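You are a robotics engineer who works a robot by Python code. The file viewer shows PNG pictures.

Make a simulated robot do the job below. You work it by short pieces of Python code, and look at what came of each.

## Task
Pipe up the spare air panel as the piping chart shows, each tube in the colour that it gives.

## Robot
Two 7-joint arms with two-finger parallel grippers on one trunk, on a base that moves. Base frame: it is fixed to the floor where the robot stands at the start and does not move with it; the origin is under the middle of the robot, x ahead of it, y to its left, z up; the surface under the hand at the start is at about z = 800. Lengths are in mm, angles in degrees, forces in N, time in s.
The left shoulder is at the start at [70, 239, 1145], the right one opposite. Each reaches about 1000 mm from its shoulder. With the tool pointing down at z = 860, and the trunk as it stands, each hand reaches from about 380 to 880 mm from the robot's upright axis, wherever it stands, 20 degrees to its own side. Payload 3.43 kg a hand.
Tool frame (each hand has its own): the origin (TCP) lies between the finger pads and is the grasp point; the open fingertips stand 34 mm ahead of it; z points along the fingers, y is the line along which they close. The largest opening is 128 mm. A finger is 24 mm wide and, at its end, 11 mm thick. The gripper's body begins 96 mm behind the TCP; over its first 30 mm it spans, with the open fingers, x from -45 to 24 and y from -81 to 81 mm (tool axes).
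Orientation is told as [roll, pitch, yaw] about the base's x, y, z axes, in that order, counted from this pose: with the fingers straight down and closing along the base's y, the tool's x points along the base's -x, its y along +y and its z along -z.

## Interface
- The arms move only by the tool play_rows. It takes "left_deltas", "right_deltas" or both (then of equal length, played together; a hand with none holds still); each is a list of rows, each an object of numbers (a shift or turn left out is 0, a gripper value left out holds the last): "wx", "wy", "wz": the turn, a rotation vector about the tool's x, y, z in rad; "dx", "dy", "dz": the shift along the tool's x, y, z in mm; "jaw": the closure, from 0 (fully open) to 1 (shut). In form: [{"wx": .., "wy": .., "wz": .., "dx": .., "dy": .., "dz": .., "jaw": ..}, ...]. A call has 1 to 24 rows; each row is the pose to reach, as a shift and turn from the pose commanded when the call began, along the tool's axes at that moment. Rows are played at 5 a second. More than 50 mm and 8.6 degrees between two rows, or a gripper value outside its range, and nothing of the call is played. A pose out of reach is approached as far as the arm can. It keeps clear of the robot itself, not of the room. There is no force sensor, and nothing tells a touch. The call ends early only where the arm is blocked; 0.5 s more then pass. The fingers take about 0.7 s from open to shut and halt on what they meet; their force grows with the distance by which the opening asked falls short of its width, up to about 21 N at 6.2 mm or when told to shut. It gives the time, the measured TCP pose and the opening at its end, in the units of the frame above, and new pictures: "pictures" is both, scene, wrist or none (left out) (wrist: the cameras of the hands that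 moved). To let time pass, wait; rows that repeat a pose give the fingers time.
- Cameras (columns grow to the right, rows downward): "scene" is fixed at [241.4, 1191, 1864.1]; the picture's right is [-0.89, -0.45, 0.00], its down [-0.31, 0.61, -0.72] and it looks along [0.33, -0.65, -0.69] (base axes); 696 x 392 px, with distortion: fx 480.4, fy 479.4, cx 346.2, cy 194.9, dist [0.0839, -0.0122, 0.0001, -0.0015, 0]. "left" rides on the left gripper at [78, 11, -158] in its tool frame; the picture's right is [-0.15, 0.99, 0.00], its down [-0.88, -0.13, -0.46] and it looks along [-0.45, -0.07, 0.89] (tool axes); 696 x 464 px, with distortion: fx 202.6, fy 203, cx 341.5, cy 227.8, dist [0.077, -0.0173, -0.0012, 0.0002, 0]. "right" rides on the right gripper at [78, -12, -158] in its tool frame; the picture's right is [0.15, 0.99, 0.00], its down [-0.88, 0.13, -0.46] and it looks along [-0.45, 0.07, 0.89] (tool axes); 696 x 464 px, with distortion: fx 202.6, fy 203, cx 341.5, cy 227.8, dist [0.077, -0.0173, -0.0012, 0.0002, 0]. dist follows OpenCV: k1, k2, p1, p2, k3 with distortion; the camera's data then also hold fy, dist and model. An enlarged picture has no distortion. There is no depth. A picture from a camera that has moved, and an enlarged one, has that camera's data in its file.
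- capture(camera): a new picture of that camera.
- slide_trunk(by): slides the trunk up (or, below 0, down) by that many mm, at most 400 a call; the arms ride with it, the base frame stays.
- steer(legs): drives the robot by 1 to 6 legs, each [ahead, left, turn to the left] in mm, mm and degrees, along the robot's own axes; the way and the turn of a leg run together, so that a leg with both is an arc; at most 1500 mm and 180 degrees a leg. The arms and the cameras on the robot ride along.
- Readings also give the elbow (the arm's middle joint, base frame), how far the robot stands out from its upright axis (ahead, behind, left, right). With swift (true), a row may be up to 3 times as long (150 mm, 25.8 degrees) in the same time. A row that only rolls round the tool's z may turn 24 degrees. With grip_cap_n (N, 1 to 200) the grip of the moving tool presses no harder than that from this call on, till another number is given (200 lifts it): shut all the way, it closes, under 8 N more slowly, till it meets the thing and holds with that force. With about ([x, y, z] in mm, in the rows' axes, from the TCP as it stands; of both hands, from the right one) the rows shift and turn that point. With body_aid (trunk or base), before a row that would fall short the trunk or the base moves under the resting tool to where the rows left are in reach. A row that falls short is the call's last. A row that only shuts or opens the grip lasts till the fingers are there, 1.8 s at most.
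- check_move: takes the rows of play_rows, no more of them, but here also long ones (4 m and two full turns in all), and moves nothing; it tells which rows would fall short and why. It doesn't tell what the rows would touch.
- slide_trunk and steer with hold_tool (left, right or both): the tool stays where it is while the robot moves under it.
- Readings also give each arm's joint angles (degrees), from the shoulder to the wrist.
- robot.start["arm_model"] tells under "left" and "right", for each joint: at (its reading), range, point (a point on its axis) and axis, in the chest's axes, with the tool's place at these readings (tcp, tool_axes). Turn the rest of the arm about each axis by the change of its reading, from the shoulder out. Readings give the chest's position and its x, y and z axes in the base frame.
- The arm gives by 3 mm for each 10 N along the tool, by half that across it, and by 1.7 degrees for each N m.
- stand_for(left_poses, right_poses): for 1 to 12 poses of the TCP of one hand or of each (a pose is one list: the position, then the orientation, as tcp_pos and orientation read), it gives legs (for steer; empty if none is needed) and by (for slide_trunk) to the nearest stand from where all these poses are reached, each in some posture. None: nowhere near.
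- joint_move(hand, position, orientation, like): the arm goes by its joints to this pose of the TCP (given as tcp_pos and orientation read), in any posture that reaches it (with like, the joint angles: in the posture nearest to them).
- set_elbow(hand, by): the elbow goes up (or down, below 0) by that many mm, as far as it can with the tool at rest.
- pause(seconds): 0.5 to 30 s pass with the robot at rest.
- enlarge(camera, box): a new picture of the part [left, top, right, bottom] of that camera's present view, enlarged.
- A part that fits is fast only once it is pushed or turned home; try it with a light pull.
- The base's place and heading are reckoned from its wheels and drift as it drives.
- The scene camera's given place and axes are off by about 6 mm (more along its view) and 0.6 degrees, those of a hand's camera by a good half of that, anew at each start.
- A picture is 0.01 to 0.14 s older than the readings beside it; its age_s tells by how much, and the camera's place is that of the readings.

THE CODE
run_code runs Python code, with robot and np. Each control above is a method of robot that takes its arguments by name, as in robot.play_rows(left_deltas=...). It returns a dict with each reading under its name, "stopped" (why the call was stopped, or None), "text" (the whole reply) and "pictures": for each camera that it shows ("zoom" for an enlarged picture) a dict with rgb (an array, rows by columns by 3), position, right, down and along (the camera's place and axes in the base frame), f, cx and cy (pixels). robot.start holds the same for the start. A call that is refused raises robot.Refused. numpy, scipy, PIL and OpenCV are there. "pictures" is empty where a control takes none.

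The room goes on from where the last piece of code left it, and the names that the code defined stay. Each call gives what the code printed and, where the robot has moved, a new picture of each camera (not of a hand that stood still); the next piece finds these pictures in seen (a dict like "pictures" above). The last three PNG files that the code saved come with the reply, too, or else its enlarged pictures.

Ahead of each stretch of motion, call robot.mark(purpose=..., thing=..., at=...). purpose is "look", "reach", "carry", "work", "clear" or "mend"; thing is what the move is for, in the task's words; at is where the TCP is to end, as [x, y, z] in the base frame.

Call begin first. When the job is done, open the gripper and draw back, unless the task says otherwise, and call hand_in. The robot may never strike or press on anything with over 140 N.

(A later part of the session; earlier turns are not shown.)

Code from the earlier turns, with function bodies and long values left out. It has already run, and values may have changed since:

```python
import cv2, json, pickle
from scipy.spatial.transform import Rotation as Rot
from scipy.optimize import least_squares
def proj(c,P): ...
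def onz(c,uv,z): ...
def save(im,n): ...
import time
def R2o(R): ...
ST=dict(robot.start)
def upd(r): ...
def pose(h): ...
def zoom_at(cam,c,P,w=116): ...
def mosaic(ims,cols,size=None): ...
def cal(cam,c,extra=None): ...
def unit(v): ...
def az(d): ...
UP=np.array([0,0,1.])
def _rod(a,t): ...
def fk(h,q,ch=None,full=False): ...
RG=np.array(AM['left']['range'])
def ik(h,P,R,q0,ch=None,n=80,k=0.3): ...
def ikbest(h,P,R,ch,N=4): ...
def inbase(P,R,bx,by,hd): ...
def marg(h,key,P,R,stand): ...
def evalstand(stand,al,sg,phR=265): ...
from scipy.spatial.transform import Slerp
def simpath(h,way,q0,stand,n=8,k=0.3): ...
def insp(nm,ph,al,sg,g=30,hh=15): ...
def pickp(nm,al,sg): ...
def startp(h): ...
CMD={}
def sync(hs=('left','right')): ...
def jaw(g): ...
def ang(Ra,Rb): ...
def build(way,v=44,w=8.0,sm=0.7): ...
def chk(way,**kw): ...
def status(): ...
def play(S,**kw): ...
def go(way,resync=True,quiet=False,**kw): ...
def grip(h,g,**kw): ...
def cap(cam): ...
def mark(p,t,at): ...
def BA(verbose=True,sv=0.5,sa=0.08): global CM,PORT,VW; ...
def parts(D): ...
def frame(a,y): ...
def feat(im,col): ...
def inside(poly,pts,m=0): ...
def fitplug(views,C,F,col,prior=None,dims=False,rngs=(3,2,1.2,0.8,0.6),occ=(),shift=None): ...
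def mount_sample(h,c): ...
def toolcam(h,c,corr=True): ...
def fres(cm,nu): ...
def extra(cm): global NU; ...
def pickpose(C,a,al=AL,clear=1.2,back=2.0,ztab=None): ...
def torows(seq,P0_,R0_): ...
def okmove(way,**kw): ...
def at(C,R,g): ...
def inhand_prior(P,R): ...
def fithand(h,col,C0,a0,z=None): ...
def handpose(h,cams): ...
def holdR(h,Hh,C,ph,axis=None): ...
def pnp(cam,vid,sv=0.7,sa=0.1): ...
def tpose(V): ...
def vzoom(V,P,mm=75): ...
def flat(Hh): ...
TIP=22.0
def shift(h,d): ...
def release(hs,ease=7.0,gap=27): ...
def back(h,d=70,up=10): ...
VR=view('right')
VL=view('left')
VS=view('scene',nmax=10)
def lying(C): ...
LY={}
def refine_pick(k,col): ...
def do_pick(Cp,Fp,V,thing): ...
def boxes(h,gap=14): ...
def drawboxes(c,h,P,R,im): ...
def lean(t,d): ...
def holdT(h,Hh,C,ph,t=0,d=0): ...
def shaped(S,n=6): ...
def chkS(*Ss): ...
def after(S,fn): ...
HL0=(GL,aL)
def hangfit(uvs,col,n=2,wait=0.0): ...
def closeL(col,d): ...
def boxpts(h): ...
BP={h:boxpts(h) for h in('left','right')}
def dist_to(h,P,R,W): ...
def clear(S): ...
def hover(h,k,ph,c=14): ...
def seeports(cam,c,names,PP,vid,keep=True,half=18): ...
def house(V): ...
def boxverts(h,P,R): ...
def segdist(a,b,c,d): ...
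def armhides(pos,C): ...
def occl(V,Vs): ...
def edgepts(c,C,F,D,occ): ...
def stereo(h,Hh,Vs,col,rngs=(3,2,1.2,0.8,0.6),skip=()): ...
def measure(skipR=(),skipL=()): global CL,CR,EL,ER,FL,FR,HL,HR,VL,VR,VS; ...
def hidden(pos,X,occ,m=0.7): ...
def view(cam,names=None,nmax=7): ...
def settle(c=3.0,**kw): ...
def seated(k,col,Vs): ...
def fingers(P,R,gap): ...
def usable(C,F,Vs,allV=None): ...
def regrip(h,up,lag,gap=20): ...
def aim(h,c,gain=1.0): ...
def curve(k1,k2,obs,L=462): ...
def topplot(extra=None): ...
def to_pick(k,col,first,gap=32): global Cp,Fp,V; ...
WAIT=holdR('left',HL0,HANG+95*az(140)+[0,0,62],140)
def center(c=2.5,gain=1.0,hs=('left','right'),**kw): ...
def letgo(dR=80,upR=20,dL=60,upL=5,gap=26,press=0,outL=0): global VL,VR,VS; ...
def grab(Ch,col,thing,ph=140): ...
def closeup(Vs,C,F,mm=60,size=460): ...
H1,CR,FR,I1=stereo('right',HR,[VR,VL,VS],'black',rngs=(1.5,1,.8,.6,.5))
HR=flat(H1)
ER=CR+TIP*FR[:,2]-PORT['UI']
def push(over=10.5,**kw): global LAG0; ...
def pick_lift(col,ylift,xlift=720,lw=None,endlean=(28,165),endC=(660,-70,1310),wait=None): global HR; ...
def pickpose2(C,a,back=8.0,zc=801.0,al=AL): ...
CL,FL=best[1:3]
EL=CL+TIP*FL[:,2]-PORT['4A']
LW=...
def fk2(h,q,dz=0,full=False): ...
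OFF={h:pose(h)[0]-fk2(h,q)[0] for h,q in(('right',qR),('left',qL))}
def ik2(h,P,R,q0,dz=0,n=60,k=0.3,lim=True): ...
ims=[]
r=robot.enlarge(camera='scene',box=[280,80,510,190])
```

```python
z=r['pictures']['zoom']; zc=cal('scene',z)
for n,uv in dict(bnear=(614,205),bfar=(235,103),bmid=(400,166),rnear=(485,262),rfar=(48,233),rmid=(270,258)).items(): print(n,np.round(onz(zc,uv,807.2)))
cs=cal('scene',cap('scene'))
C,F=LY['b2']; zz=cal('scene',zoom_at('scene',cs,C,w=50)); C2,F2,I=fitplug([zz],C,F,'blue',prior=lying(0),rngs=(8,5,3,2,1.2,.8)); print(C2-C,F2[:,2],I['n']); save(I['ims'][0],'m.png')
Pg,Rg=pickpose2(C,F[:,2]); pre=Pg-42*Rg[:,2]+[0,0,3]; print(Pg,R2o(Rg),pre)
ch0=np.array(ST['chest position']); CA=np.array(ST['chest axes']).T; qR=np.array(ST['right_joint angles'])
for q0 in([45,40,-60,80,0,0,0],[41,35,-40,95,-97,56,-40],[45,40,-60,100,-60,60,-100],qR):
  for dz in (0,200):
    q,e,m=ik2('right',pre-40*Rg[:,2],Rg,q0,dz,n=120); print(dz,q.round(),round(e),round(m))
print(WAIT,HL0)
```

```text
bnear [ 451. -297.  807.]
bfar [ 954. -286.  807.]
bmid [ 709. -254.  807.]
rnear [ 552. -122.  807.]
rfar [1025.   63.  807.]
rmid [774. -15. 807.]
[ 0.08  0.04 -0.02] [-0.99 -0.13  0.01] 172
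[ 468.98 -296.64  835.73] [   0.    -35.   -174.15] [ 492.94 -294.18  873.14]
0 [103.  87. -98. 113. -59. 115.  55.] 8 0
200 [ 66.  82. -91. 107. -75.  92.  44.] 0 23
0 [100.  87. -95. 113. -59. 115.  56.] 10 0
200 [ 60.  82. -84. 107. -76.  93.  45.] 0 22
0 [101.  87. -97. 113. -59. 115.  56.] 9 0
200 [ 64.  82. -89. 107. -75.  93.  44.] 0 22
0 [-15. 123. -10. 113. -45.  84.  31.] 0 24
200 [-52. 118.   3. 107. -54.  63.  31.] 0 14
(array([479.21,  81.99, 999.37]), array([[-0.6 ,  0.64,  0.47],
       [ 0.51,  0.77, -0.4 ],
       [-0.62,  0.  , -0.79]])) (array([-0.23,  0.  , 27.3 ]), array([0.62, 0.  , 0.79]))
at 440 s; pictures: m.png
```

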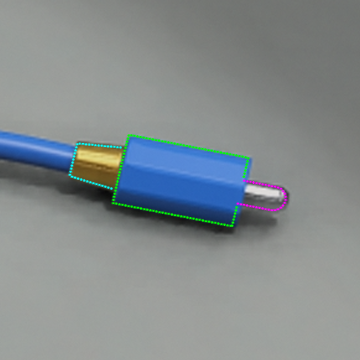

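```python
HRn=(np.array([2.0,0,33.5]),unit([-np.sin(np.radians(57)),0,np.cos(np.radians(57))]))
def fam(h,P,R,q0,dz,j=0,vals=()):
    out=[]
    for v in vals:
        def f(x):
            q=np.insert(x,j,v); p,Rc=fk2(h,q,dz); return np.r_[(P-OFF[h]-p)/300,cv2.Rodrigues(R@Rc.T)[0].ravel()]
        s=least_squares(f,np.delete(np.array(q0,float),j)); q=np.insert(s.x,j,v)
        if s.cost<1e-6: q0=q; out.append(q); print('  ',q.round().astype(int),fk2(h,q,dz,True)[2][3].round(),'m %.0f'%np.min(np.minimum(q-RG[:,0],RG[:,1]-q)))
    return out
Pj=pre-60*Rg[:,2]
FA=fam('right',Pj,Rg,[60,82,-84,107,-76,93,45],200,0,(60,45,30,15,0))
xl,yl=690,-275
path=[(pre,Rg),(Pg,Rg),(Pg+[10,0,50],Rg),holdT('right',HRn,[xl-20,yl,1175],235,30,0),holdT('right',HRn,[xl,yl,1258],240,25,0),holdT('right',HRn,[xl-3,yl+16,1300],245,25,15),holdT('right',HRn,[675,-172,1312],258,25,90),holdT('right',HRn,[660,-70,1310],270,28,165),holdR('right',HRn,[610,225,1180],280),holdR('right',HRn,PORT['FO']+[0,0,10],280)]
for q0 in FA[::2]:
    q=q0.copy(); print('start',q.round()); prev=(Pj,Rg)
    for P,R in path:
        sl=Slerp([0,1],Rot.from_matrix([prev[1],R]))
        for t in np.linspace(0,1,9)[1:]: q,e,m=ik2('right',prev[0]*(1-t)+P*t,sl(t).as_matrix(),q,200,n=14,k=0.1)
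        prev=(P,R); print('    ',P.round(),q.round().astype(int),round(e),round(m))
print('joint line')
for t in np.linspace(0,1,9): print(fk2('right',qR*(1-t)+FA[1]*t,200)[0].round())
```

```text
[ 60  82 -81 106 -75  96  45] [ 442. -512. 1231.] m 19
   [ 45  81 -64 106 -76  99  45] [ 437. -514. 1216.] m 16
   [ 30  79 -46 106 -78 103  46] [ 431. -515. 1196.] m 12
   [ 15  75 -25 106 -82 110  48] [ 419. -513. 1158.] m 5
start [ 60.  82. -81. 106. -75.  96.  45.]
     [ 493. -294.  873.] [ 56  82 -86 109 -78  88  45] 0 27
     [ 469. -297.  836.] [ 52  82 -87 110 -81  82  45] 0 33
     [ 479. -297.  886.] [ 55  84 -84 112 -78  88  46] 0 27
     [ 664. -299. 1198.] [ 78 103 -66 101 -50  73 -17] 0 42
     [ 684. -300. 1279.] [ 80  97 -54  93 -50  84 -18] 0 31
     [ 683. -283. 1323.] [ 84  88 -46  88 -56  98 -13] 0 17
     [ 669. -191. 1339.] [ 97  78 -53 101 -69 101 -20] 0 14
     [ 652.  -97. 1328.] [ 91  84 -56 116 -68  66 -40] 0 28
     [ 615.  196. 1197.] [ 80  50 -68 108 -74  52 -20] 0 36
     [603. 142. 890.] [ 49  53 -72 102 -75  33 -51] 0 42
start [ 30.  79. -46. 106. -78. 103.  46.]
     [ 493. -294.  873.] [ 33  81 -59 109 -80  92  46] 0 23
     [ 469. -297.  836.] [ 33  81 -66 110 -82  86  46] 0 29
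     [ 479. -297.  886.] [ 39  84 -66 112 -79  90  47] 0 25
     [ 664. -299. 1198.] [ 63 105 -55 101 -46  69 -20] 0 42
     [ 684. -300. 1279.] [ 64  99 -42  93 -47  81 -20] 0 34
     [ 683. -283. 1323.] [ 68  87 -28  88 -57  99 -12] 0 16
     [ 669. -191. 1339.] [ 90  77 -44 101 -70 103 -20] 0 12
     [ 652.  -97. 1328.] [ 84  84 -48 116 -68  67 -39] 0 28
     [ 615.  196. 1197.] [ 76  49 -61 108 -77  55 -19] 0 36
     [603. 142. 890.] [ 45  52 -66 102 -78  36 -50] 0 42
joint line
[ 692.   71. 1165.]
[ 694.  -20. 1154.]
[ 680. -105. 1131.]
[ 653. -175. 1098.]
[ 619. -226. 1058.]
[ 583. -259. 1015.]
[ 552. -277.  976.]
[ 530. -286.  945.]
[ 524. -291.  926.]
at 440 s; pictures: none, as the robot has not moved
```

```python
for xl,yl in((700,-210),(720,-180)):
    path=[(pre,Rg),(Pg,Rg),(Pg+[10,0,50],Rg),holdT('right',HRn,[xl-20,yl,1175],235,30,0),holdT('right',HRn,[xl,yl,1258],240,25,0),holdT('right',HRn,[xl-3,yl+12,1300],245,25,15),holdT('right',HRn,[(xl+660)/2,(yl-70)/2,1312],258,25,90),holdT('right',HRn,[660,-70,1310],270,28,165)]
    q=FA[0].copy(); print(xl,yl); prev=(Pj,Rg)
    for P,R in path:
        sl=Slerp([0,1],Rot.from_matrix([prev[1],R])); mx=0
        for t in np.linspace(0,1,9)[1:]: q,e,m=ik2('right',prev[0]*(1-t)+P*t,sl(t).as_matrix(),q,200,n=14,k=0.1); mx=max(mx,q[1])
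        prev=(P,R); print('    ',P.round(),q.round().astype(int),round(e),round(m),'maxJ2',round(mx))
print([ (w[0].round()) for w in LW], WAIT[0])
# left gripper volume at WAIT / grab
for nm,(P,R) in dict(wait=WAIT,grab=holdR('left',HL0,[578,18,915],140),lw0=LW[0],lw1=LW[1]).items():
    B=BP['left']@R.T+P; m=(B[:,1]>150)&(B[:,0]>440); print(nm,B.min(0).round(),B.max(0).round(), B[m].min(0).round() if m.any() else None, B[m].max(0).round() if m.any() else None)
```

```text
700 -210
     [ 493. -294.  873.] [ 56  82 -86 109 -78  88  45] 0 27 maxJ2 82
     [ 469. -297.  836.] [ 52  82 -87 110 -81  82  45] 0 33 maxJ2 82
     [ 479. -297.  886.] [ 55  84 -84 112 -78  88  46] 0 27 maxJ2 84
     [ 674. -234. 1198.] [ 77  97 -63 106 -55  69  -7] 0 38 maxJ2 98
     [ 694. -235. 1279.] [ 82  92 -55  97 -55  80  -9] 0 35 maxJ2 97
     [ 693. -222. 1323.] [ 89  83 -52  92 -59  93  -7] 0 22 maxJ2 91
     [ 674. -159. 1339.] [103  76 -60 102 -70  98 -18] 0 17 maxJ2 82
     [ 652.  -97. 1328.] [ 96  85 -62 116 -67  66 -40] 0 28 maxJ2 85
720 -180
     [ 493. -294.  873.] [ 56  82 -86 109 -78  88  45] 0 27 maxJ2 82
     [ 469. -297.  836.] [ 52  82 -87 110 -81  82  45] 0 33 maxJ2 82
     [ 479. -297.  886.] [ 55  84 -84 112 -78  88  46] 0 27 maxJ2 84
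     [ 694. -204. 1198.] [ 77  92 -62 104 -58  69  -4] 0 40 maxJ2 94
     [ 714. -205. 1279.] [ 83  87 -55  96 -58  79  -7] 0 36 maxJ2 92
     [ 713. -192. 1323.] [ 92  79 -55  90 -61  92  -6] 0 23 maxJ2 86
     [ 684. -144. 1339.] [105  74 -64 100 -70  96 -18] 0 19 maxJ2 79
     [ 652.  -97. 1328.] [ 99  85 -65 116 -67  65 -40] 0 28 maxJ2 85
[array([393., 178., 993.]), array([409., 141., 999.]), array([ 425.,  123., 1001.]), array([454., 100., 999.])] [479.21  81.99 999.37]
wait [291.  35. 965.] [ 515.  250. 1248.] [ 440.  150. 1060.] [ 513.  231. 1172.]
grab [377. -18. 902.] [ 601.  197. 1185.] [441. 151. 990.] [ 559.  189. 1185.]
lw0 [181.  97. 959.] [ 427.  288. 1242.] None None
lw1 [200.  74. 965.] [ 445.  272. 1248.] None None
at 440 s; pictures: none, as the robot has not moved
```

```python
mark('reach','blue tube, first plug',Pg)
r=upd(robot.slide_trunk(by=197)); print(r['stopped'],ST['chest position']); status()
r=upd(robot.joint_move(hand='right',position=[float(x) for x in Pj],orientation=[float(x) for x in R2o(Rg)],like=[62,82,-83,106,-75,96,45])); print(r['stopped']); sync(); status()
go([{'right':(pre-22*Rg[:,2],Rg),'rj':32,'v':25},{'right':(pre,Rg),'v':14}]); status()
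Cp,Fp,V=refine_pick('b2','blue')
```

```text
None [4.6, 1.4, 1265.9]
L [400.6, 346.2, 1158.8] [0.5, -38.5, -1.3] gap 26.0 q [75, 40, -55, 142, 66, -99, 61] el [133, 628, 1196]
R [695.8, 72.4, 1158.3] [0.1, 56.1, -88.1] gap 26.4 q [-50, 123, 37, 104, -14, 29, -73] el [519, -390, 1410]
None
L [402.2, 346.4, 1157.8] [0.4, -38.5, -1.2] gap 26.0 q [75, 40, -55, 141, 66, -99, 61] el [132, 626, 1198]
R [526.4, -290.8, 922.3] [-0.3, -35.1, -174.0] gap 26.4 q [58, 82, -78, 106, -75, 97, 44] el [443, -511, 1225]
6 rows t 450.5 {'right': ([1.3, 0.5, -0.0], np.float64(0.42))}
L [402.0, 346.4, 1157.8] [0.4, -38.5, -1.2] gap 26.0 q [75, 40, -55, 141, 66, -99, 61] el [132, 626, 1198]
R [494.2, -293.7, 873.1] [0.4, -35.2, -174.2] gap 32.3 q [52, 82, -81, 109, -78, 89, 45] el [435, -515, 1219]
b2 moved [ 1.65 -0.83  0.09] az 188.6 n 130 cost 11.6 cam-tcp [-1.02 -2.51 -0.82]
at 450 s; pictures: scene, right, left, m.png
```

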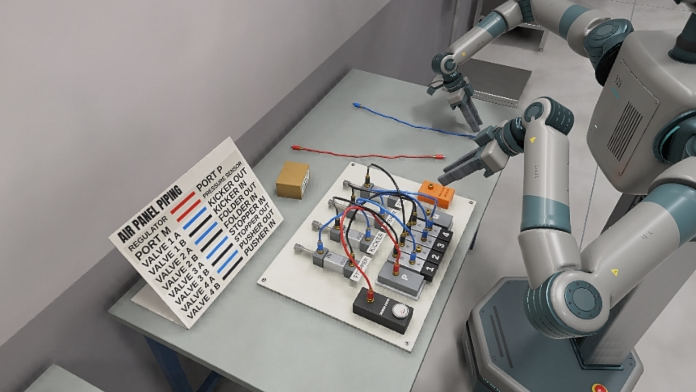

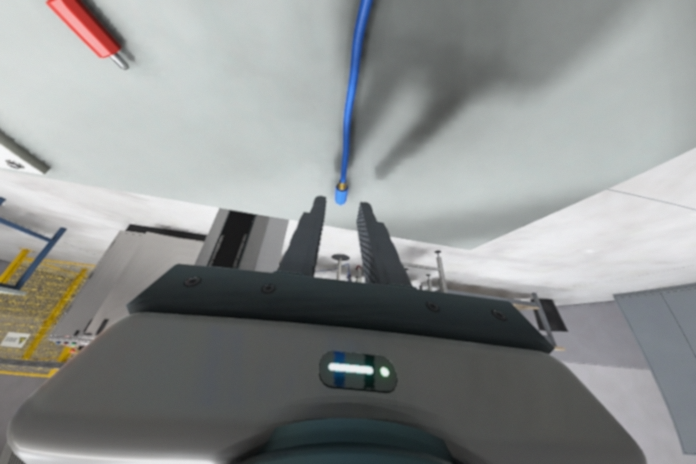

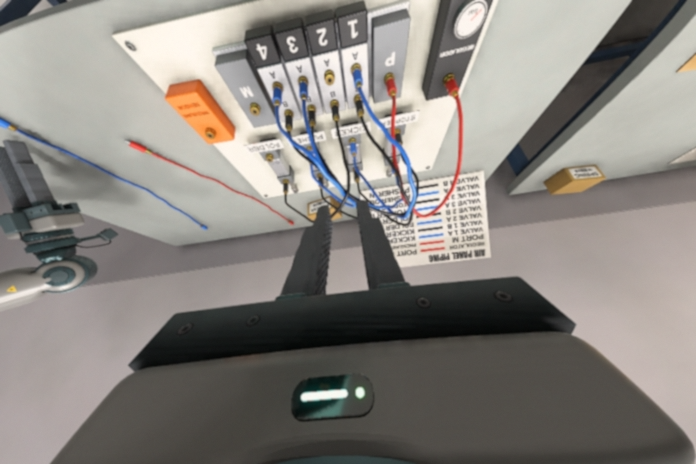

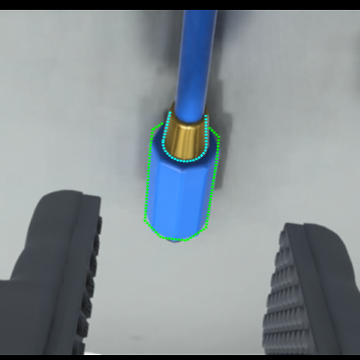

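```python
LW=[holdR('left',HL0,[415,190,1060],170),holdR('left',HL0,[428,135,1015],158),holdR('left',HL0,[442,115,995],150),holdR('left',HL0,[468,90,982],143)]
pick_lift('blue',-200,xlift=710,lw=LW)
```

```text
5 rows t 452.4 {'right': ([1.0, 0.8, 0.7], np.float64(0.38))}
right gap 13.6
expected in tool [ 1.22  1.14 34.67] pose [ 471.61 -295.42  836.38] [  -0.02  -35.09 -171.71]
[21, 17] left hand would fall short: row 4, 5, 6, 7, 8 (row 4: joint 4 at its end (1 is at the shoulder); short by 9.0 mm and 0.0 degrees; another posture of the arm reaches the last pose; with body_aid the robot looks for a place from which the rows are in reach)
at 453 s; pictures: scene, right
```

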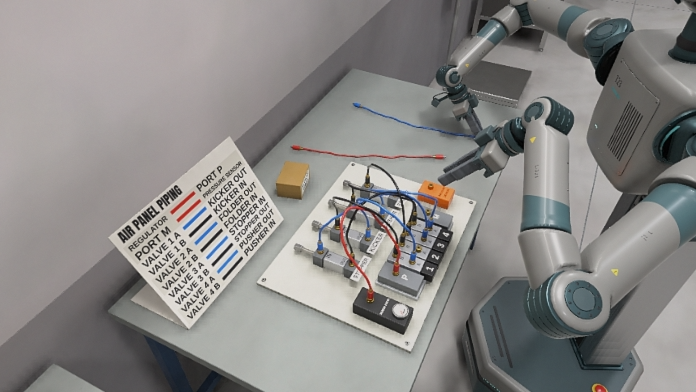

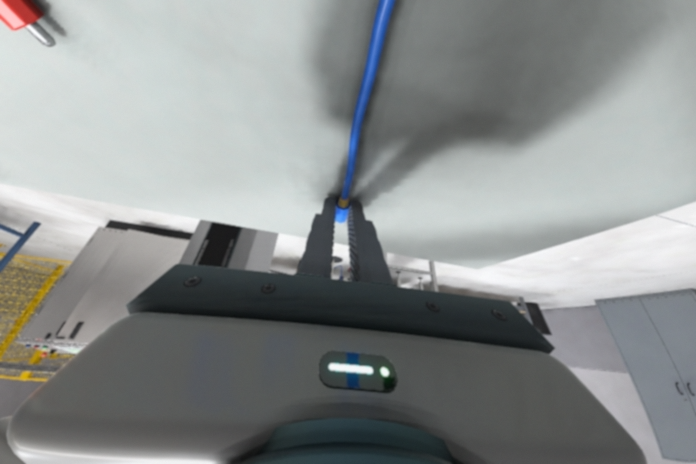

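```python
def lift(col,ylift,xlift,lw,endlean=(28,165),endC=(660,-70,1310),wait=None,l0=(10,-10,0),run=True):
    sync(); p,R=pose('right'); pl,Rl=pose('left')
    S1=build([{'right':(p+[10,0,50],R),'left':(pl+np.array(l0,float),Rl),'v':35},
          {'right':holdT('right',HR,[xlift-20,ylift,1175],235,30,0),'left':lw[0],'lj':56},
          {'right':holdT('right',HR,[xlift,ylift,1258],240,25,0),'left':lw[1],'n':7}])
    ym=(ylift+endC[1])/2
    S2=after(S1,lambda:shaped(build([{'right':holdT('right',HR,[xlift-3,ylift+0.08*(endC[1]-ylift),1300],245,25,15),'left':lw[2]},
          {'right':holdT('right',HR,[(xlift+endC[0])/2,ym,1312],258,25,endlean[1]*0.55),'left':lw[3]},
          {'right':holdT('right',HR,endC,270,*endlean),'left':wait or WAIT}],sm=0.3,v=36,w=6.5)))
    if chkS(S1,S2) and run:
        mark('carry','%s tube'%col,S2['right'][-1][0]); play(S1); play(S2); status()
    return S1,S2
LW=[holdR('left',HL0,[455,170,1112],165),holdR('left',HL0,[455,115,1030],152),holdR('left',HL0,[462,104,1005],148),holdR('left',HL0,[478,85,985],143)]
S1,S2=lift('blue',-200,710,LW,l0=(14,-22,0),run=False)
for P,R,j in S1['left'][::2]:
    B=BP['left']@R.T+P; m=(B[:,1]>235)&(B[:,0]>440); print(P.round(),B[m].min(0).round() if m.any() else None,B[m].max(0).round() if m.any() else None)
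```

```text
[21, 17] every row is in reach
[ 405.  341. 1158.] None None
[ 417.  315. 1156.] [ 447.  294. 1137.] [ 448.  334. 1137.]
[ 422.  285. 1152.] [ 441.  263. 1132.] [ 454.  304. 1147.]
[ 426.  256. 1147.] [ 440.  245. 1113.] [ 459.  275. 1142.]
[ 431.  227. 1142.] [ 442.  241. 1108.] [ 464.  245. 1151.]
[ 435.  198. 1137.] None None
[ 438.  172. 1128.] None None
[ 439.  157. 1106.] [ 444.  242. 1210.] [ 444.  242. 1210.]
[ 439.  143. 1084.] None None
[ 440.  129. 1062.] None None
[ 440.  123. 1051.] None None
at 453 s; pictures: scene
```

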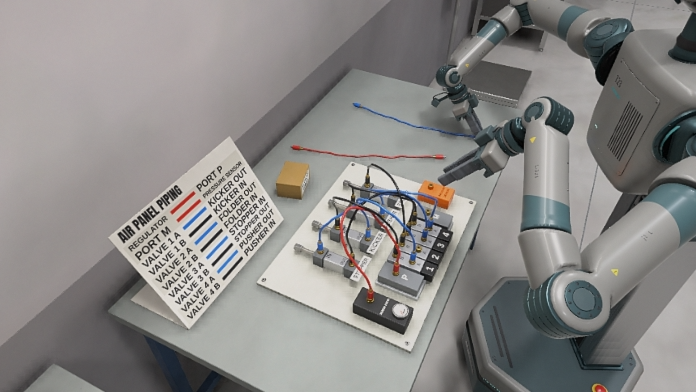

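```python
S1,S2=lift('blue',-200,710,LW,l0=(14,-22,0))
```

```text
[21, 17] every row is in reach
L [479.5, 83.5, 999.9] [-0.2, -38.1, -39.9] gap 56.1 q [66, 14, -79, 124, 50, -76, 37] el [262, 490, 1098]
R [648.8, -96.0, 1331.2] [38.3, 42.5, -60.2] gap 13.5 q [79, 83, -42, 117, -69, 69, -38] el [441, -518, 1276]
at 463 s; pictures: scene, right, left
```

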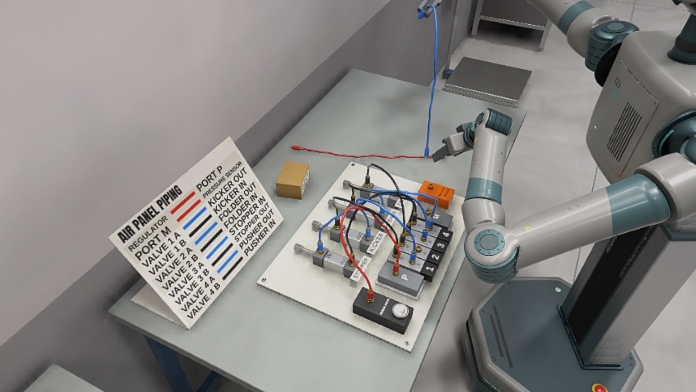

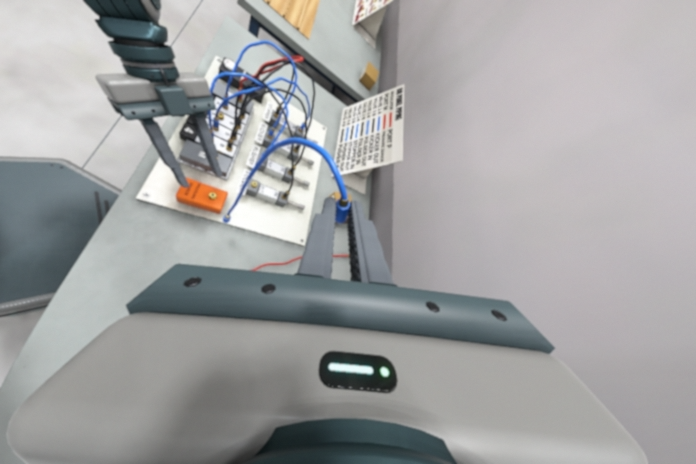

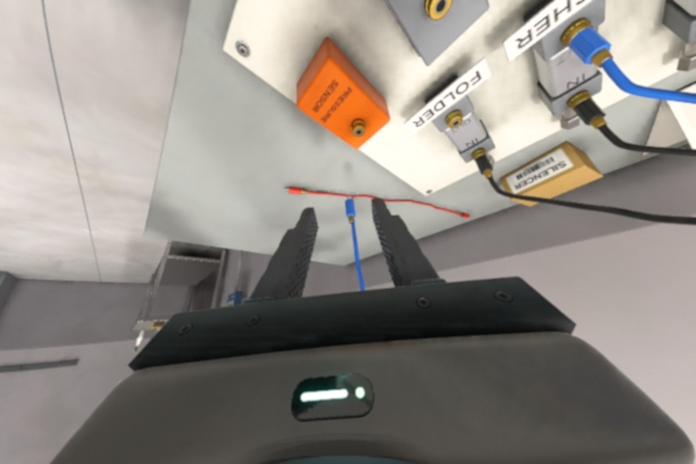

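```python
X=hangfit({'scene':(427,152),'right':(226,219),'left':(350,208)},'blue',n=4)
```

```text
rough [561.64  17.39 920.03] [3.9, 0.6, 4.1]
[574.74  17.92 914.68] [0.5, 0.2, 0.5] fit [575.08  18.27 915.85] [ 0.01  0.01 -1.  ] sh [ 0.4  -1.   -0.69 -0.17 -0.2  -0.58]
[575.33  16.52 913.77] [0.4, 0.3, 0.6] fit [575.9   16.95 915.1 ] [ 0.02  0.01 -1.  ] sh [ 0.58 -0.71 -0.61 -0.09 -0.13 -0.61]
[575.87  15.99 913.24] [0.4, 0.2, 0.6] fit [576.32  16.38 914.56] [ 0.02  0.01 -1.  ] sh [ 0.63 -0.75 -0.49 -0.03 -0.05 -0.58]
[576.29  15.61 912.84] [0.4, 0.2, 0.6] fit [576.77  16.02 914.14] [ 0.02  0.   -1.  ] sh [ 0.65 -0.75 -0.51 -0.05 -0.06 -0.58]
at 473 s; pictures: m.png
```

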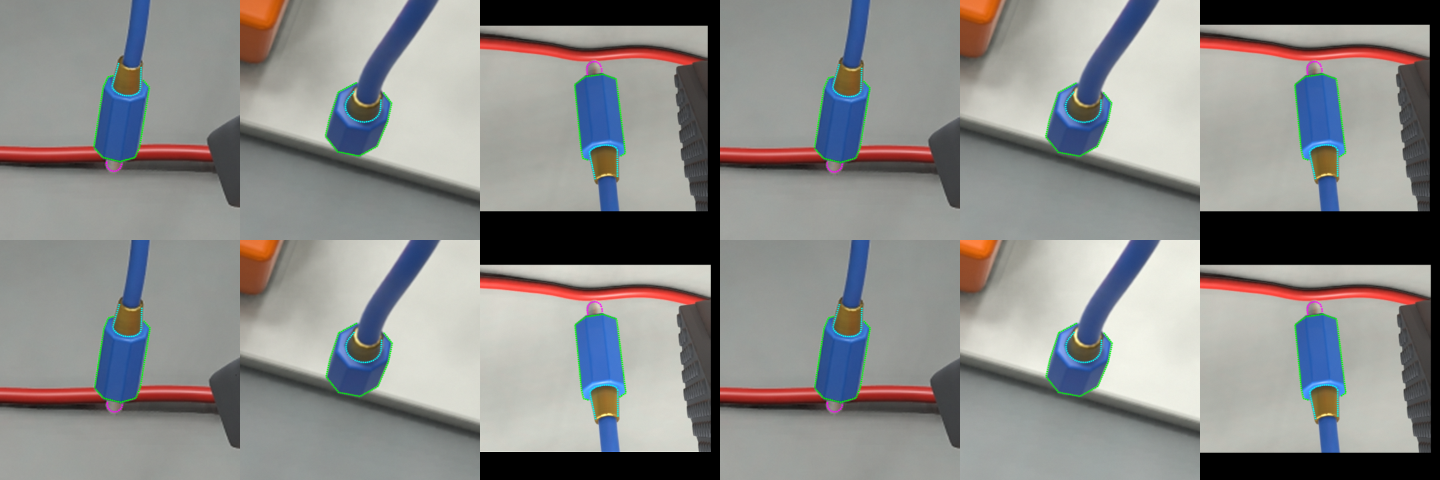

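```python
HL=grab(np.array([577,15.8,913.9]),'blue','blue tube, second plug'); status()
```

```text
6 rows; every row is in reach
6 rows t 477.0 {'left': ([0.9, -2.2, 0.5], np.float64(0.27))}
expected along 2.2 across 3.6; seen along 1.7, across 2.2, y 0.4 150
gap 13.7
left [ 3.11  0.03 25.73] 38.6 along 0.8 across 3.6
L [566.4, 23.5, 937.0] [0.2, -37.9, -40.0] gap 13.7 q [62, 3, -82, 102, 46, -67, 29] el [294, 414, 1073]
R [648.6, -96.0, 1331.1] [38.3, 42.5, -60.2] gap 13.5 q [79, 83, -42, 117, -69, 69, -38] el [441, -518, 1276]
at 480 s; pictures: scene, left, m.png
```

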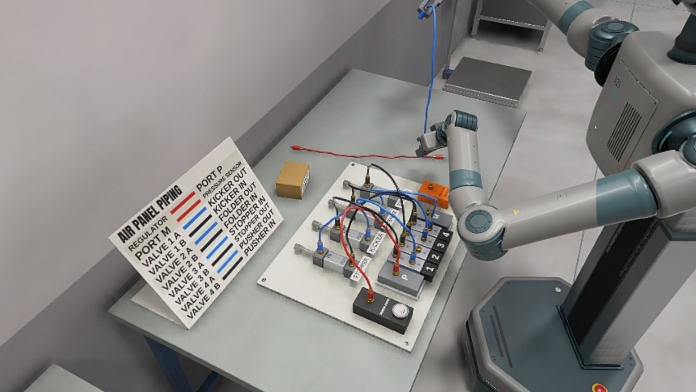

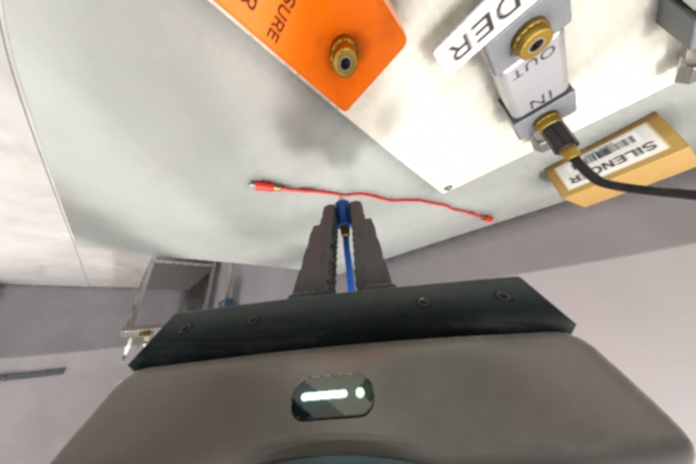

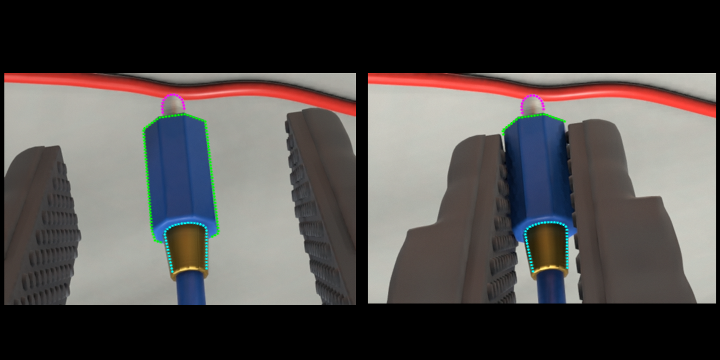

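```python
JOB=dict(R='FO',L='2A',phR=278,phL=179,col='blue'); sync()
way=[{'left':holdR('left',HL,[520,60,1020],148),'right':holdT('right',HR,[655,-30,1300],272,22,165)},
     {'left':holdR('left',HL,[462,170,1090],160),'right':holdT('right',HR,[645,70,1265],274,12,165)},
     {'left':holdR('left',HL,[436,335,1098],174),'right':holdR('right',HR,[625,190,1185],278)},
     {'left':holdR('left',HL,[438,345,975],179),'right':holdR('right',HR,[610,185,1050],278),'v':32},
     {'left':hover('left','2A',179,32),'right':hover('right','FO',278,40),'v':28},
     {'left':hover('left','2A',179,12),'right':hover('right','FO',278,12),'v':9}]
S=build(way,v=40); clear(S); chkS(S)
for (P,R,j),(P2,R2,j2) in zip(S['left'][::2],S['right'][::2]):
    B=BP['left']@R.T+P; m=(B[:,1]>235)&(B[:,0]>445)&(B[:,2]<1100); print((P+R@HL[0]).round(),(P2+R2@HR[0]).round(),B[m].min(0).round() if m.any() else None,B[m].max(0).round() if m.any() else None)
```

```text
hand clearance, plug distance: [(266, 402), (257, 377), (247, 350), (238, 326), (230, 306), (226, 291), (226, 278), (227, 269), (226, 262), (221, 257), (218, 254), (216, 252), (214, 251), (212, 249), (210, 248), (207, 245), (202, 240), (195, 234), (190, 230), (186, 226), (184, 224), (183, 224), (183, 224), (183, 224), (183, 224)]
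[25] every row is in reach
[570.  20. 927.] [ 657.  -64. 1310.] None None
[539.  46. 985.] [ 656.  -42. 1304.] None None
[ 505.   89. 1038.] [ 652.   -4. 1291.] None None
[ 473.  150. 1076.] [ 647.   52. 1271.] None None
[ 454.  223. 1092.] [ 639.  109. 1239.] [ 447.  238. 1080.] [ 475.  246. 1095.]
[ 442.  301. 1095.] [ 629.  165. 1200.] [ 455.  278. 1098.] [ 461.  318. 1098.]
[ 437.  337. 1064.] [ 621.  188. 1148.] [ 452.  316. 1067.] [ 455.  356. 1067.]
[ 438.  342. 1008.] [ 614.  186. 1086.] [ 454.  322. 1011.] [ 455.  362. 1011.]
[441. 345. 965.] [ 608.  182. 1027.] [447. 324. 968.] [459. 365. 982.]
[449. 345. 939.] [602. 176. 972.] [447. 324. 927.] [467. 365. 956.]
[455. 345. 917.] [598. 172. 926.] [450. 324. 905.] [473. 365. 948.]
[456. 345. 903.] [598. 171. 906.] [450. 324. 891.] [473. 365. 934.]
[456. 345. 898.] [598. 171. 898.] [450. 324. 886.] [473. 365. 929.]
at 483 s; pictures: scene
```

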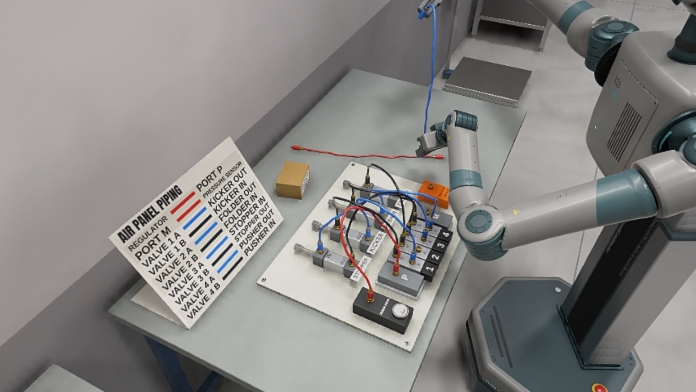

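```python
way=[{'left':holdR('left',HL,[520,60,1020],148),'right':holdT('right',HR,[655,-30,1300],272,22,165)},
     {'left':holdR('left',HL,[455,170,1098],160),'right':holdT('right',HR,[645,70,1265],274,12,165)},
     {'left':holdR('left',HL,[433,338,1106],173),'right':holdR('right',HR,[625,190,1185],278)},
     {'left':holdR('left',HL,[436,345,965],179),'right':holdR('right',HR,[610,185,1045],278),'v':32},
     {'left':hover('left','2A',179,30),'right':hover('right','FO',278,40),'v':28},
     {'left':hover('left','2A',179,12),'right':hover('right','FO',278,12),'v':9}]
S=build(way,v=40)
if chkS(S):
    mark('carry','blue tube to valve 2A and FOLDER OUT',S['right'][-1][0]); play(S); status(); measure()
    r=robot.enlarge(camera='scene',box=[310,120,490,300]); save(r['pictures']['zoom']['rgb'],'m2.png')
```

```text
[25] every row is in reach
L [443.6, 346.7, 919.6] [0.1, -38.7, -1.5] gap 13.7 q [50, 41, -71, 130, 31, -77, 52] el [67, 599, 1049]
R [601.0, 139.1, 914.3] [0.0, 56.7, -81.8] gap 13.5 q [44, 53, -61, 106, -84, 38, -41] el [506, -373, 1079]
['M', '2A'] [-0.48  1.45 -0.58 -0.04 -0.03 -0.02] ['2A', 'M'] [ 0.43  0.18  0.14 -0.02  0.04 -0.01]
right ['right', 'left', 'scene'] g [-0.56 -0.28 35.86] angle 56.7 sd [0.11 0.15 0.19] n 191 cost 7.6 axis [-0.002, 0.0, -1.0]
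left ['left', 'right', 'scene'] g [ 2.87  0.11 26.75] angle 38.5 sd [0.17 0.13 0.13] n 182 cost 5.3 axis [0.003, -0.004, -1.0]
tip-port R [-1.83 -4.22  8.57] L [ 1.16  0.81 11.15] | lag R [-1.33 -4.1  -1.16] L [ 0.21  0.98 -0.25]
at 492 s; pictures: scene, right, left, m.png, m2.png
```

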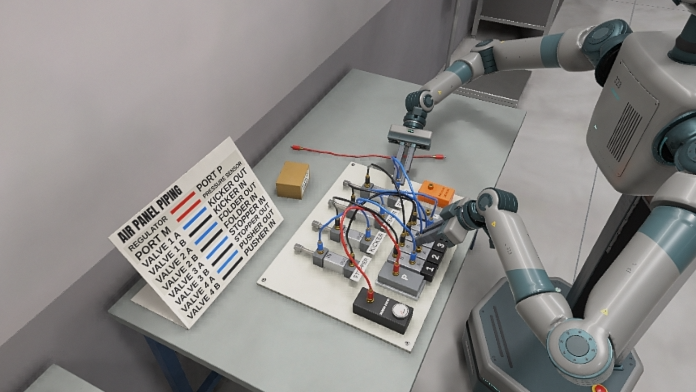

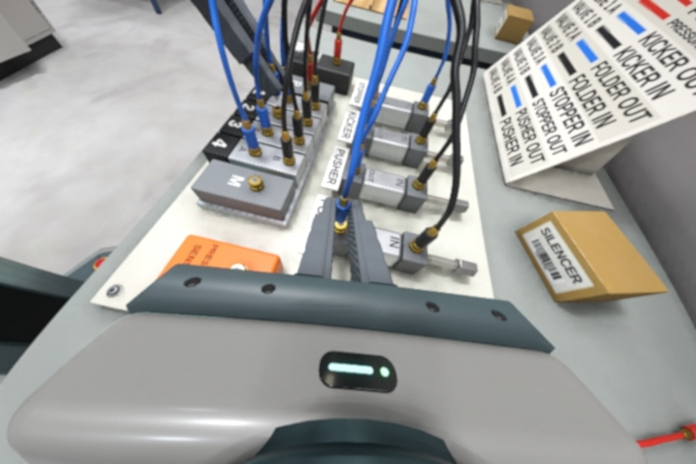

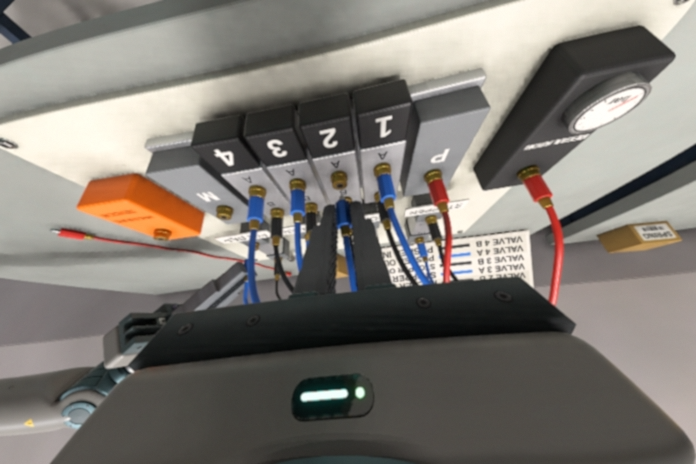

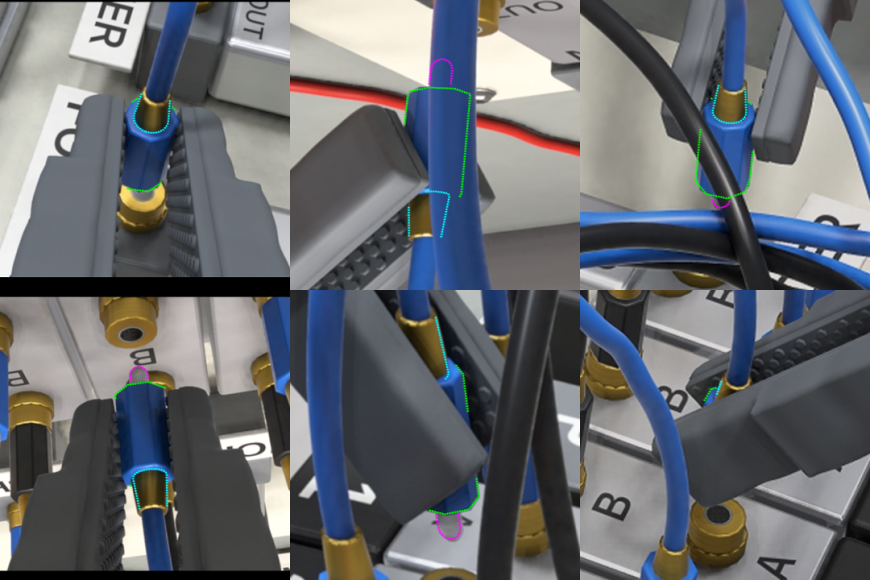

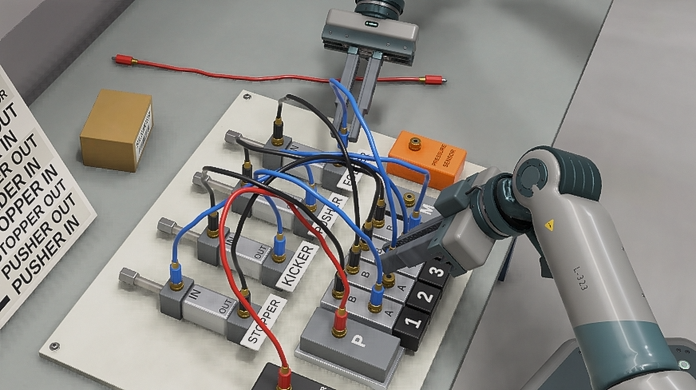

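```python
kw=dict(skipR=('left',),skipL=('scene',))
measure(**kw)
```

```text
['M', '2A'] [-0.49  1.45 -0.58 -0.04 -0.03 -0.02] ['2A', 'M'] [ 0.43  0.18  0.14 -0.02  0.04 -0.01]
right ['right', 'scene'] g [-0.62 -0.18 35.99] angle 56.8 sd [0.11 0.2  0.26] n 144 cost 5.5 axis [-0.002, -0.002, -1.0]
left ['left', 'right'] g [ 2.75 -0.05 26.85] angle 39.0 sd [0.2  0.15 0.13] n 163 cost 4.2 axis [-0.004, 0.006, -1.0]
tip-port R [-1.74 -4.18  8.45] L [ 1.16  0.86 11.13] | lag R [-1.33 -4.1  -1.16] L [ 0.22  0.98 -0.25]
at 492 s; pictures: m.png
```

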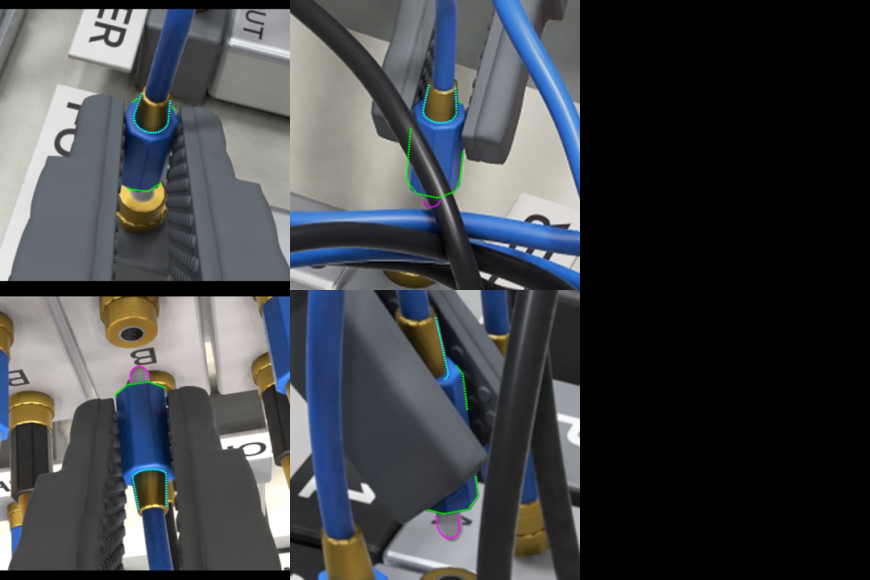

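```python
COL={'REG':'red','P':'red','3B':'black','SO':'black','3A':'blue','SI':'blue','1B':'black','KI':'black','1A':'blue','KO':'blue','4B':'black','UI':'black','4A':'blue','UO':'blue','2B':'black','FI':'black','2A':'blue','FO':'blue','M':'red','PS':'red'}
def lmcheck(V,ks):
    cc=cal(V['cam'],V['c'],V['e']); ims=[]; out={}
    for k in ks:
        C0=PORT[k]+[0,0,12.7]; F0=frame(-UP,az(0)); zs=usable(C0,F0,[V],[VR,VL])
        if not zs: print(k,'hidden'); continue
        d=unit(C0-cc['position']); best=None
        for ro in(0,15,30):
            C,F,I=fitplug(zs,C0,frame(-UP,az(ro)),COL[k],prior=lambda C,F:np.r_[(C-C0)@d/0.05,F[:2,2]/0.015],rngs=(2.5,1.5,.8,.6))
            if best is None or I['cost']/max(I['n'],1)<best[2]['cost']/max(best[2]['n'],1): best=(C,F,I)
        C,F,I=best; e=C+12.5*F[:,2]-(PORT[k]+[0,0,.2]); e-=d*(e@d); out[k]=e; print(k,'offset',e,'n',I['n'],'cost %.1f'%I['cost']); ims.append(cv2.resize(I['ims'][0],(280,280)))
    return out,ims
center(c=3,gain=.88,**kw)
o,ims=lmcheck(VR,['FI','UI','UO','4B','4A','KI']); save(mosaic(ims,3),'m2.png')
```

```text
['M', '2A'] [-0.25  0.43 -0.17  0.01 -0.05 -0.05] ['M'] [-0.14  0.7  -0.07 -0.06 -0.02 -0.03]
right ['right', 'scene'] g [-0.72 -0.19 35.64] angle 57.9 sd [0.11 0.2  0.27] n 144 cost 4.6 axis [0.002, -0.018, -1.0]
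left ['left', 'right'] g [ 2.92  0.1  26.14] angle 38.8 sd [0.19 0.12 0.12] n 162 cost 3.7 axis [-0.002, 0.003, -1.0]
tip-port R [-0.74 -1.32  2.99] L [-0.94 -0.93  3.27] | lag R [-2.04 -4.25 -1.31] L [-0.34 -0.28 -0.42]
FI offset [ 0.22 -0.19 -0.01] n 144 cost 5.5
UI offset [ 0.11 -0.23 -0.23] n 168 cost 6.6
UO offset [ 0.2  -0.14 -0.18] n 113 cost 4.5
4B offset [0.08 0.08 0.05] n 164 cost 6.5
4A offset [ 0.17 -0.01 -0.14] n 186 cost 5.6
KI offset [ 0.01 -0.19 -0.33] n 194 cost 6.5
at 493 s; pictures: scene, right, left, m.png, m2.png
```

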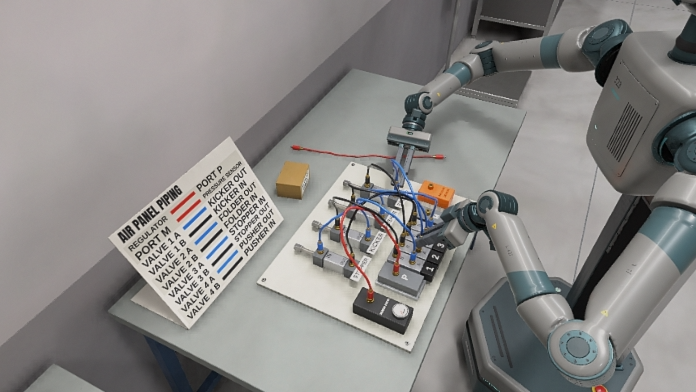

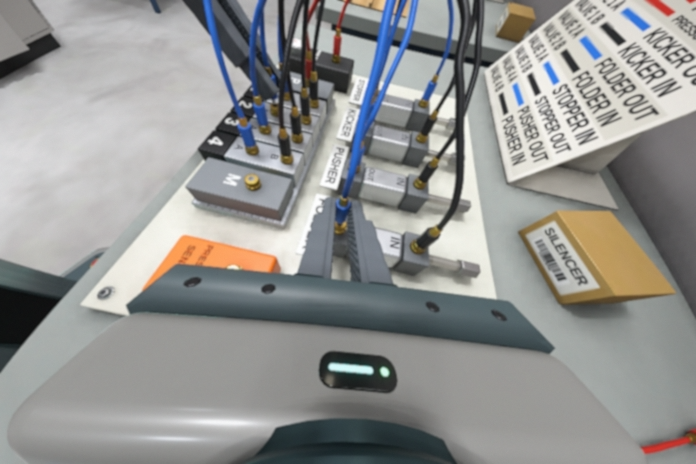

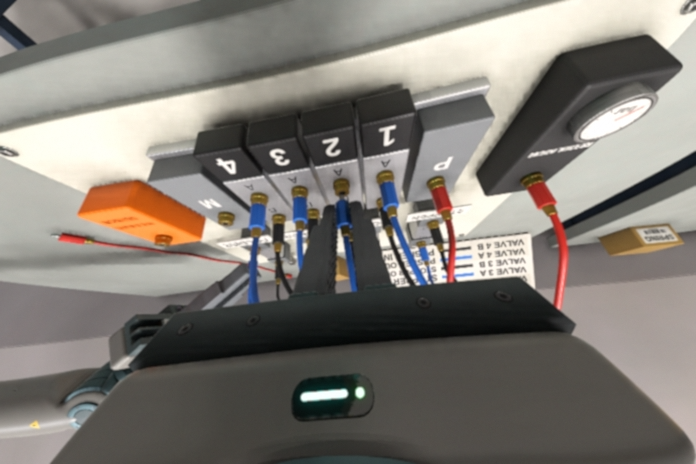

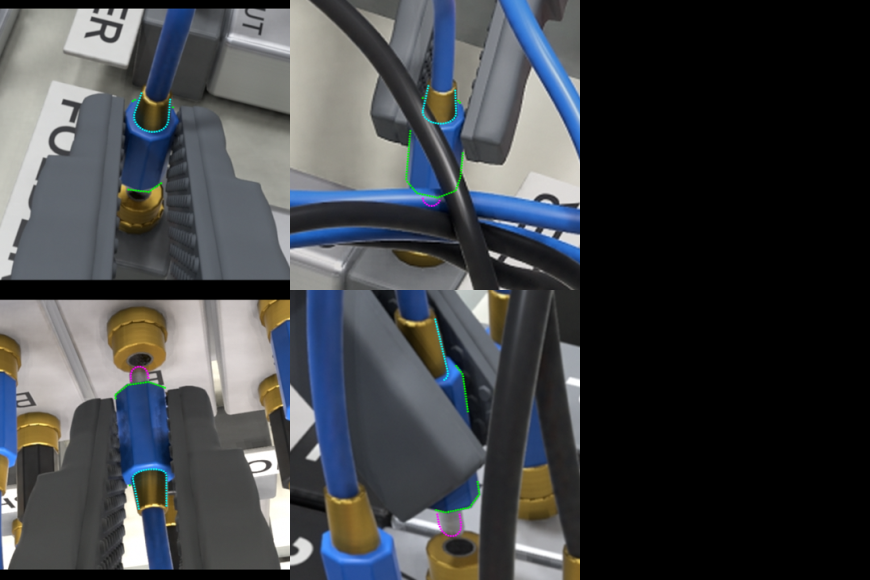

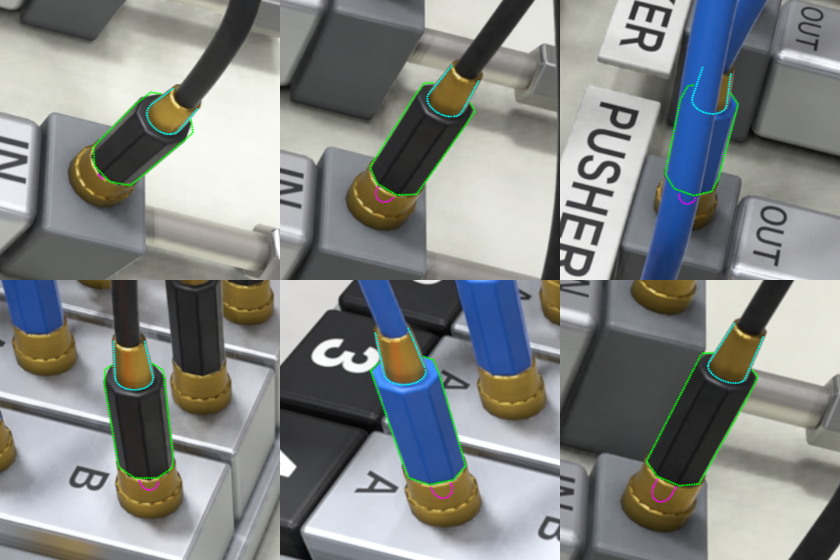

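```python
import io,contextlib
def refineV(V,ks):
    with contextlib.redirect_stdout(io.StringIO()): o,ims=lmcheck(V,ks)
    cc=cal(V['cam'],V['c'],V['e']); P=[PORT[k]+[0,0,.2] for k in o]+[PORT[k] for k in V['ports']]
    U=[proj(cc,PORT[k]+[0,0,.2]+e)[0] for k,e in o.items()]+[proj(cc,PORT[k])[0] for k in V['ports']]; w=np.array([1]*len(o)+[1.3]*len(V['ports']))
    P=np.array(P); U=np.array(U); sc=cc['f']/np.linalg.norm(P-cc['position'],axis=1)
    def f(x):
        r=(proj(cal(V['cam'],V['c'],x),P)-U)/sc[:,None]/0.15*w[:,None]; r=r/np.sqrt(np.sqrt(1+(r*r).sum(1,keepdims=True)/6))
        return np.r_[r.ravel(),x/np.array([.7]*3+[.1]*3)]
    s=least_squares(f,V['e'],diff_step=None,x_scale=[1,1,1,.1,.1,.1]); print(V['cam'],{k:e.round(1).tolist() for k,e in o.items()},'->',s.x); V['e']=s.x
LM={'right':['FI','UI','4B','4A','KI'],'left':['1A','3A','4A','P']}
def measure(skipR=(),skipL=()):
    global VR,VL,VS,HR,HL,ER,EL,CR,FR,CL,FL
    time.sleep(1.0); col=JOB['col']
    VR=view('right'); VL=view('left'); VS=dict(cam='scene',c=cap('scene'),e=np.zeros(6)); print(VR['ports'],VR['e'],VL['ports'],VL['e'])
    refineV(VR,LM['right']); refineV(VL,LM['left'])
    H1,CR,FR,I1=stereo('right',HR,[VR,VL,VS],col,skip=skipR); H2,CL,FL,I2=stereo('left',HL,[VL,VR,VS],col,skip=skipL)
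    HR,HL=flat(H1),flat(H2)
    ER=CR+TIP*FR[:,2]-PORT[JOB['R']]; EL=CL+TIP*FL[:,2]-PORT[JOB['L']]
    print('tip-port R',ER,'L',EL,'| lag R',tpose(VR)[0]-CMD['right'][0],'L',tpose(VL)[0]-CMD['left'][0])
    sz=(290,290); pad=lambda L:[cv2.resize(i,sz,interpolation=cv2.INTER_AREA) for i in L]+[np.zeros((*sz,3),np.uint8)]*(3-len(L))
    save(mosaic(pad(I1['ims'])+pad(I2['ims']),3),'m.png')
measure(**kw)
save(mosaic(closeup([VR,VL,VS],CR,FR)+closeup([VL,VR,VS],CL,FL),3),'m.png')
```

```text
['M', '2A'] [-0.25  0.43 -0.17  0.02 -0.05 -0.06] ['2A', 'M'] [ 0.27  0.8  -0.58 -0.06 -0.03  0.  ]
right {'FI': [0.2, -0.1, 0.0], 'UI': [0.3, -0.2, -0.2], '4B': [0.1, 0.1, 0.0], '4A': [0.2, -0.0, -0.1], 'KI': [0.0, -0.2, -0.3]} -> [-0.82  0.4  -0.06  0.04  0.06 -0.08]
left {'1A': [-0.1, -0.1, -0.2], '3A': [-0.1, 0.0, -0.1], '4A': [-0.1, -0.0, -0.1], 'P': [-0.0, -0.2, -0.2]} -> [ 0.14  0.99 -0.77 -0.05  0.02  0.03]
right ['right', 'scene'] g [-0.66 -0.16 35.54] angle 57.8 sd [0.11 0.2  0.27] n 141 cost 4.0 axis [0.003, -0.017, -1.0]
left ['left', 'right'] g [ 2.76 -0.14 26.73] angle 38.6 sd [0.19 0.14 0.13] n 167 cost 4.3 axis [0.003, 0.004, -1.0]
tip-port R [-0.9  -1.21  3.05] L [-0.85 -0.74  3.46] | lag R [-2.32 -4.15 -1.38] L [-0.83  0.12  0.13]
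at 493 s; pictures: m.png
```

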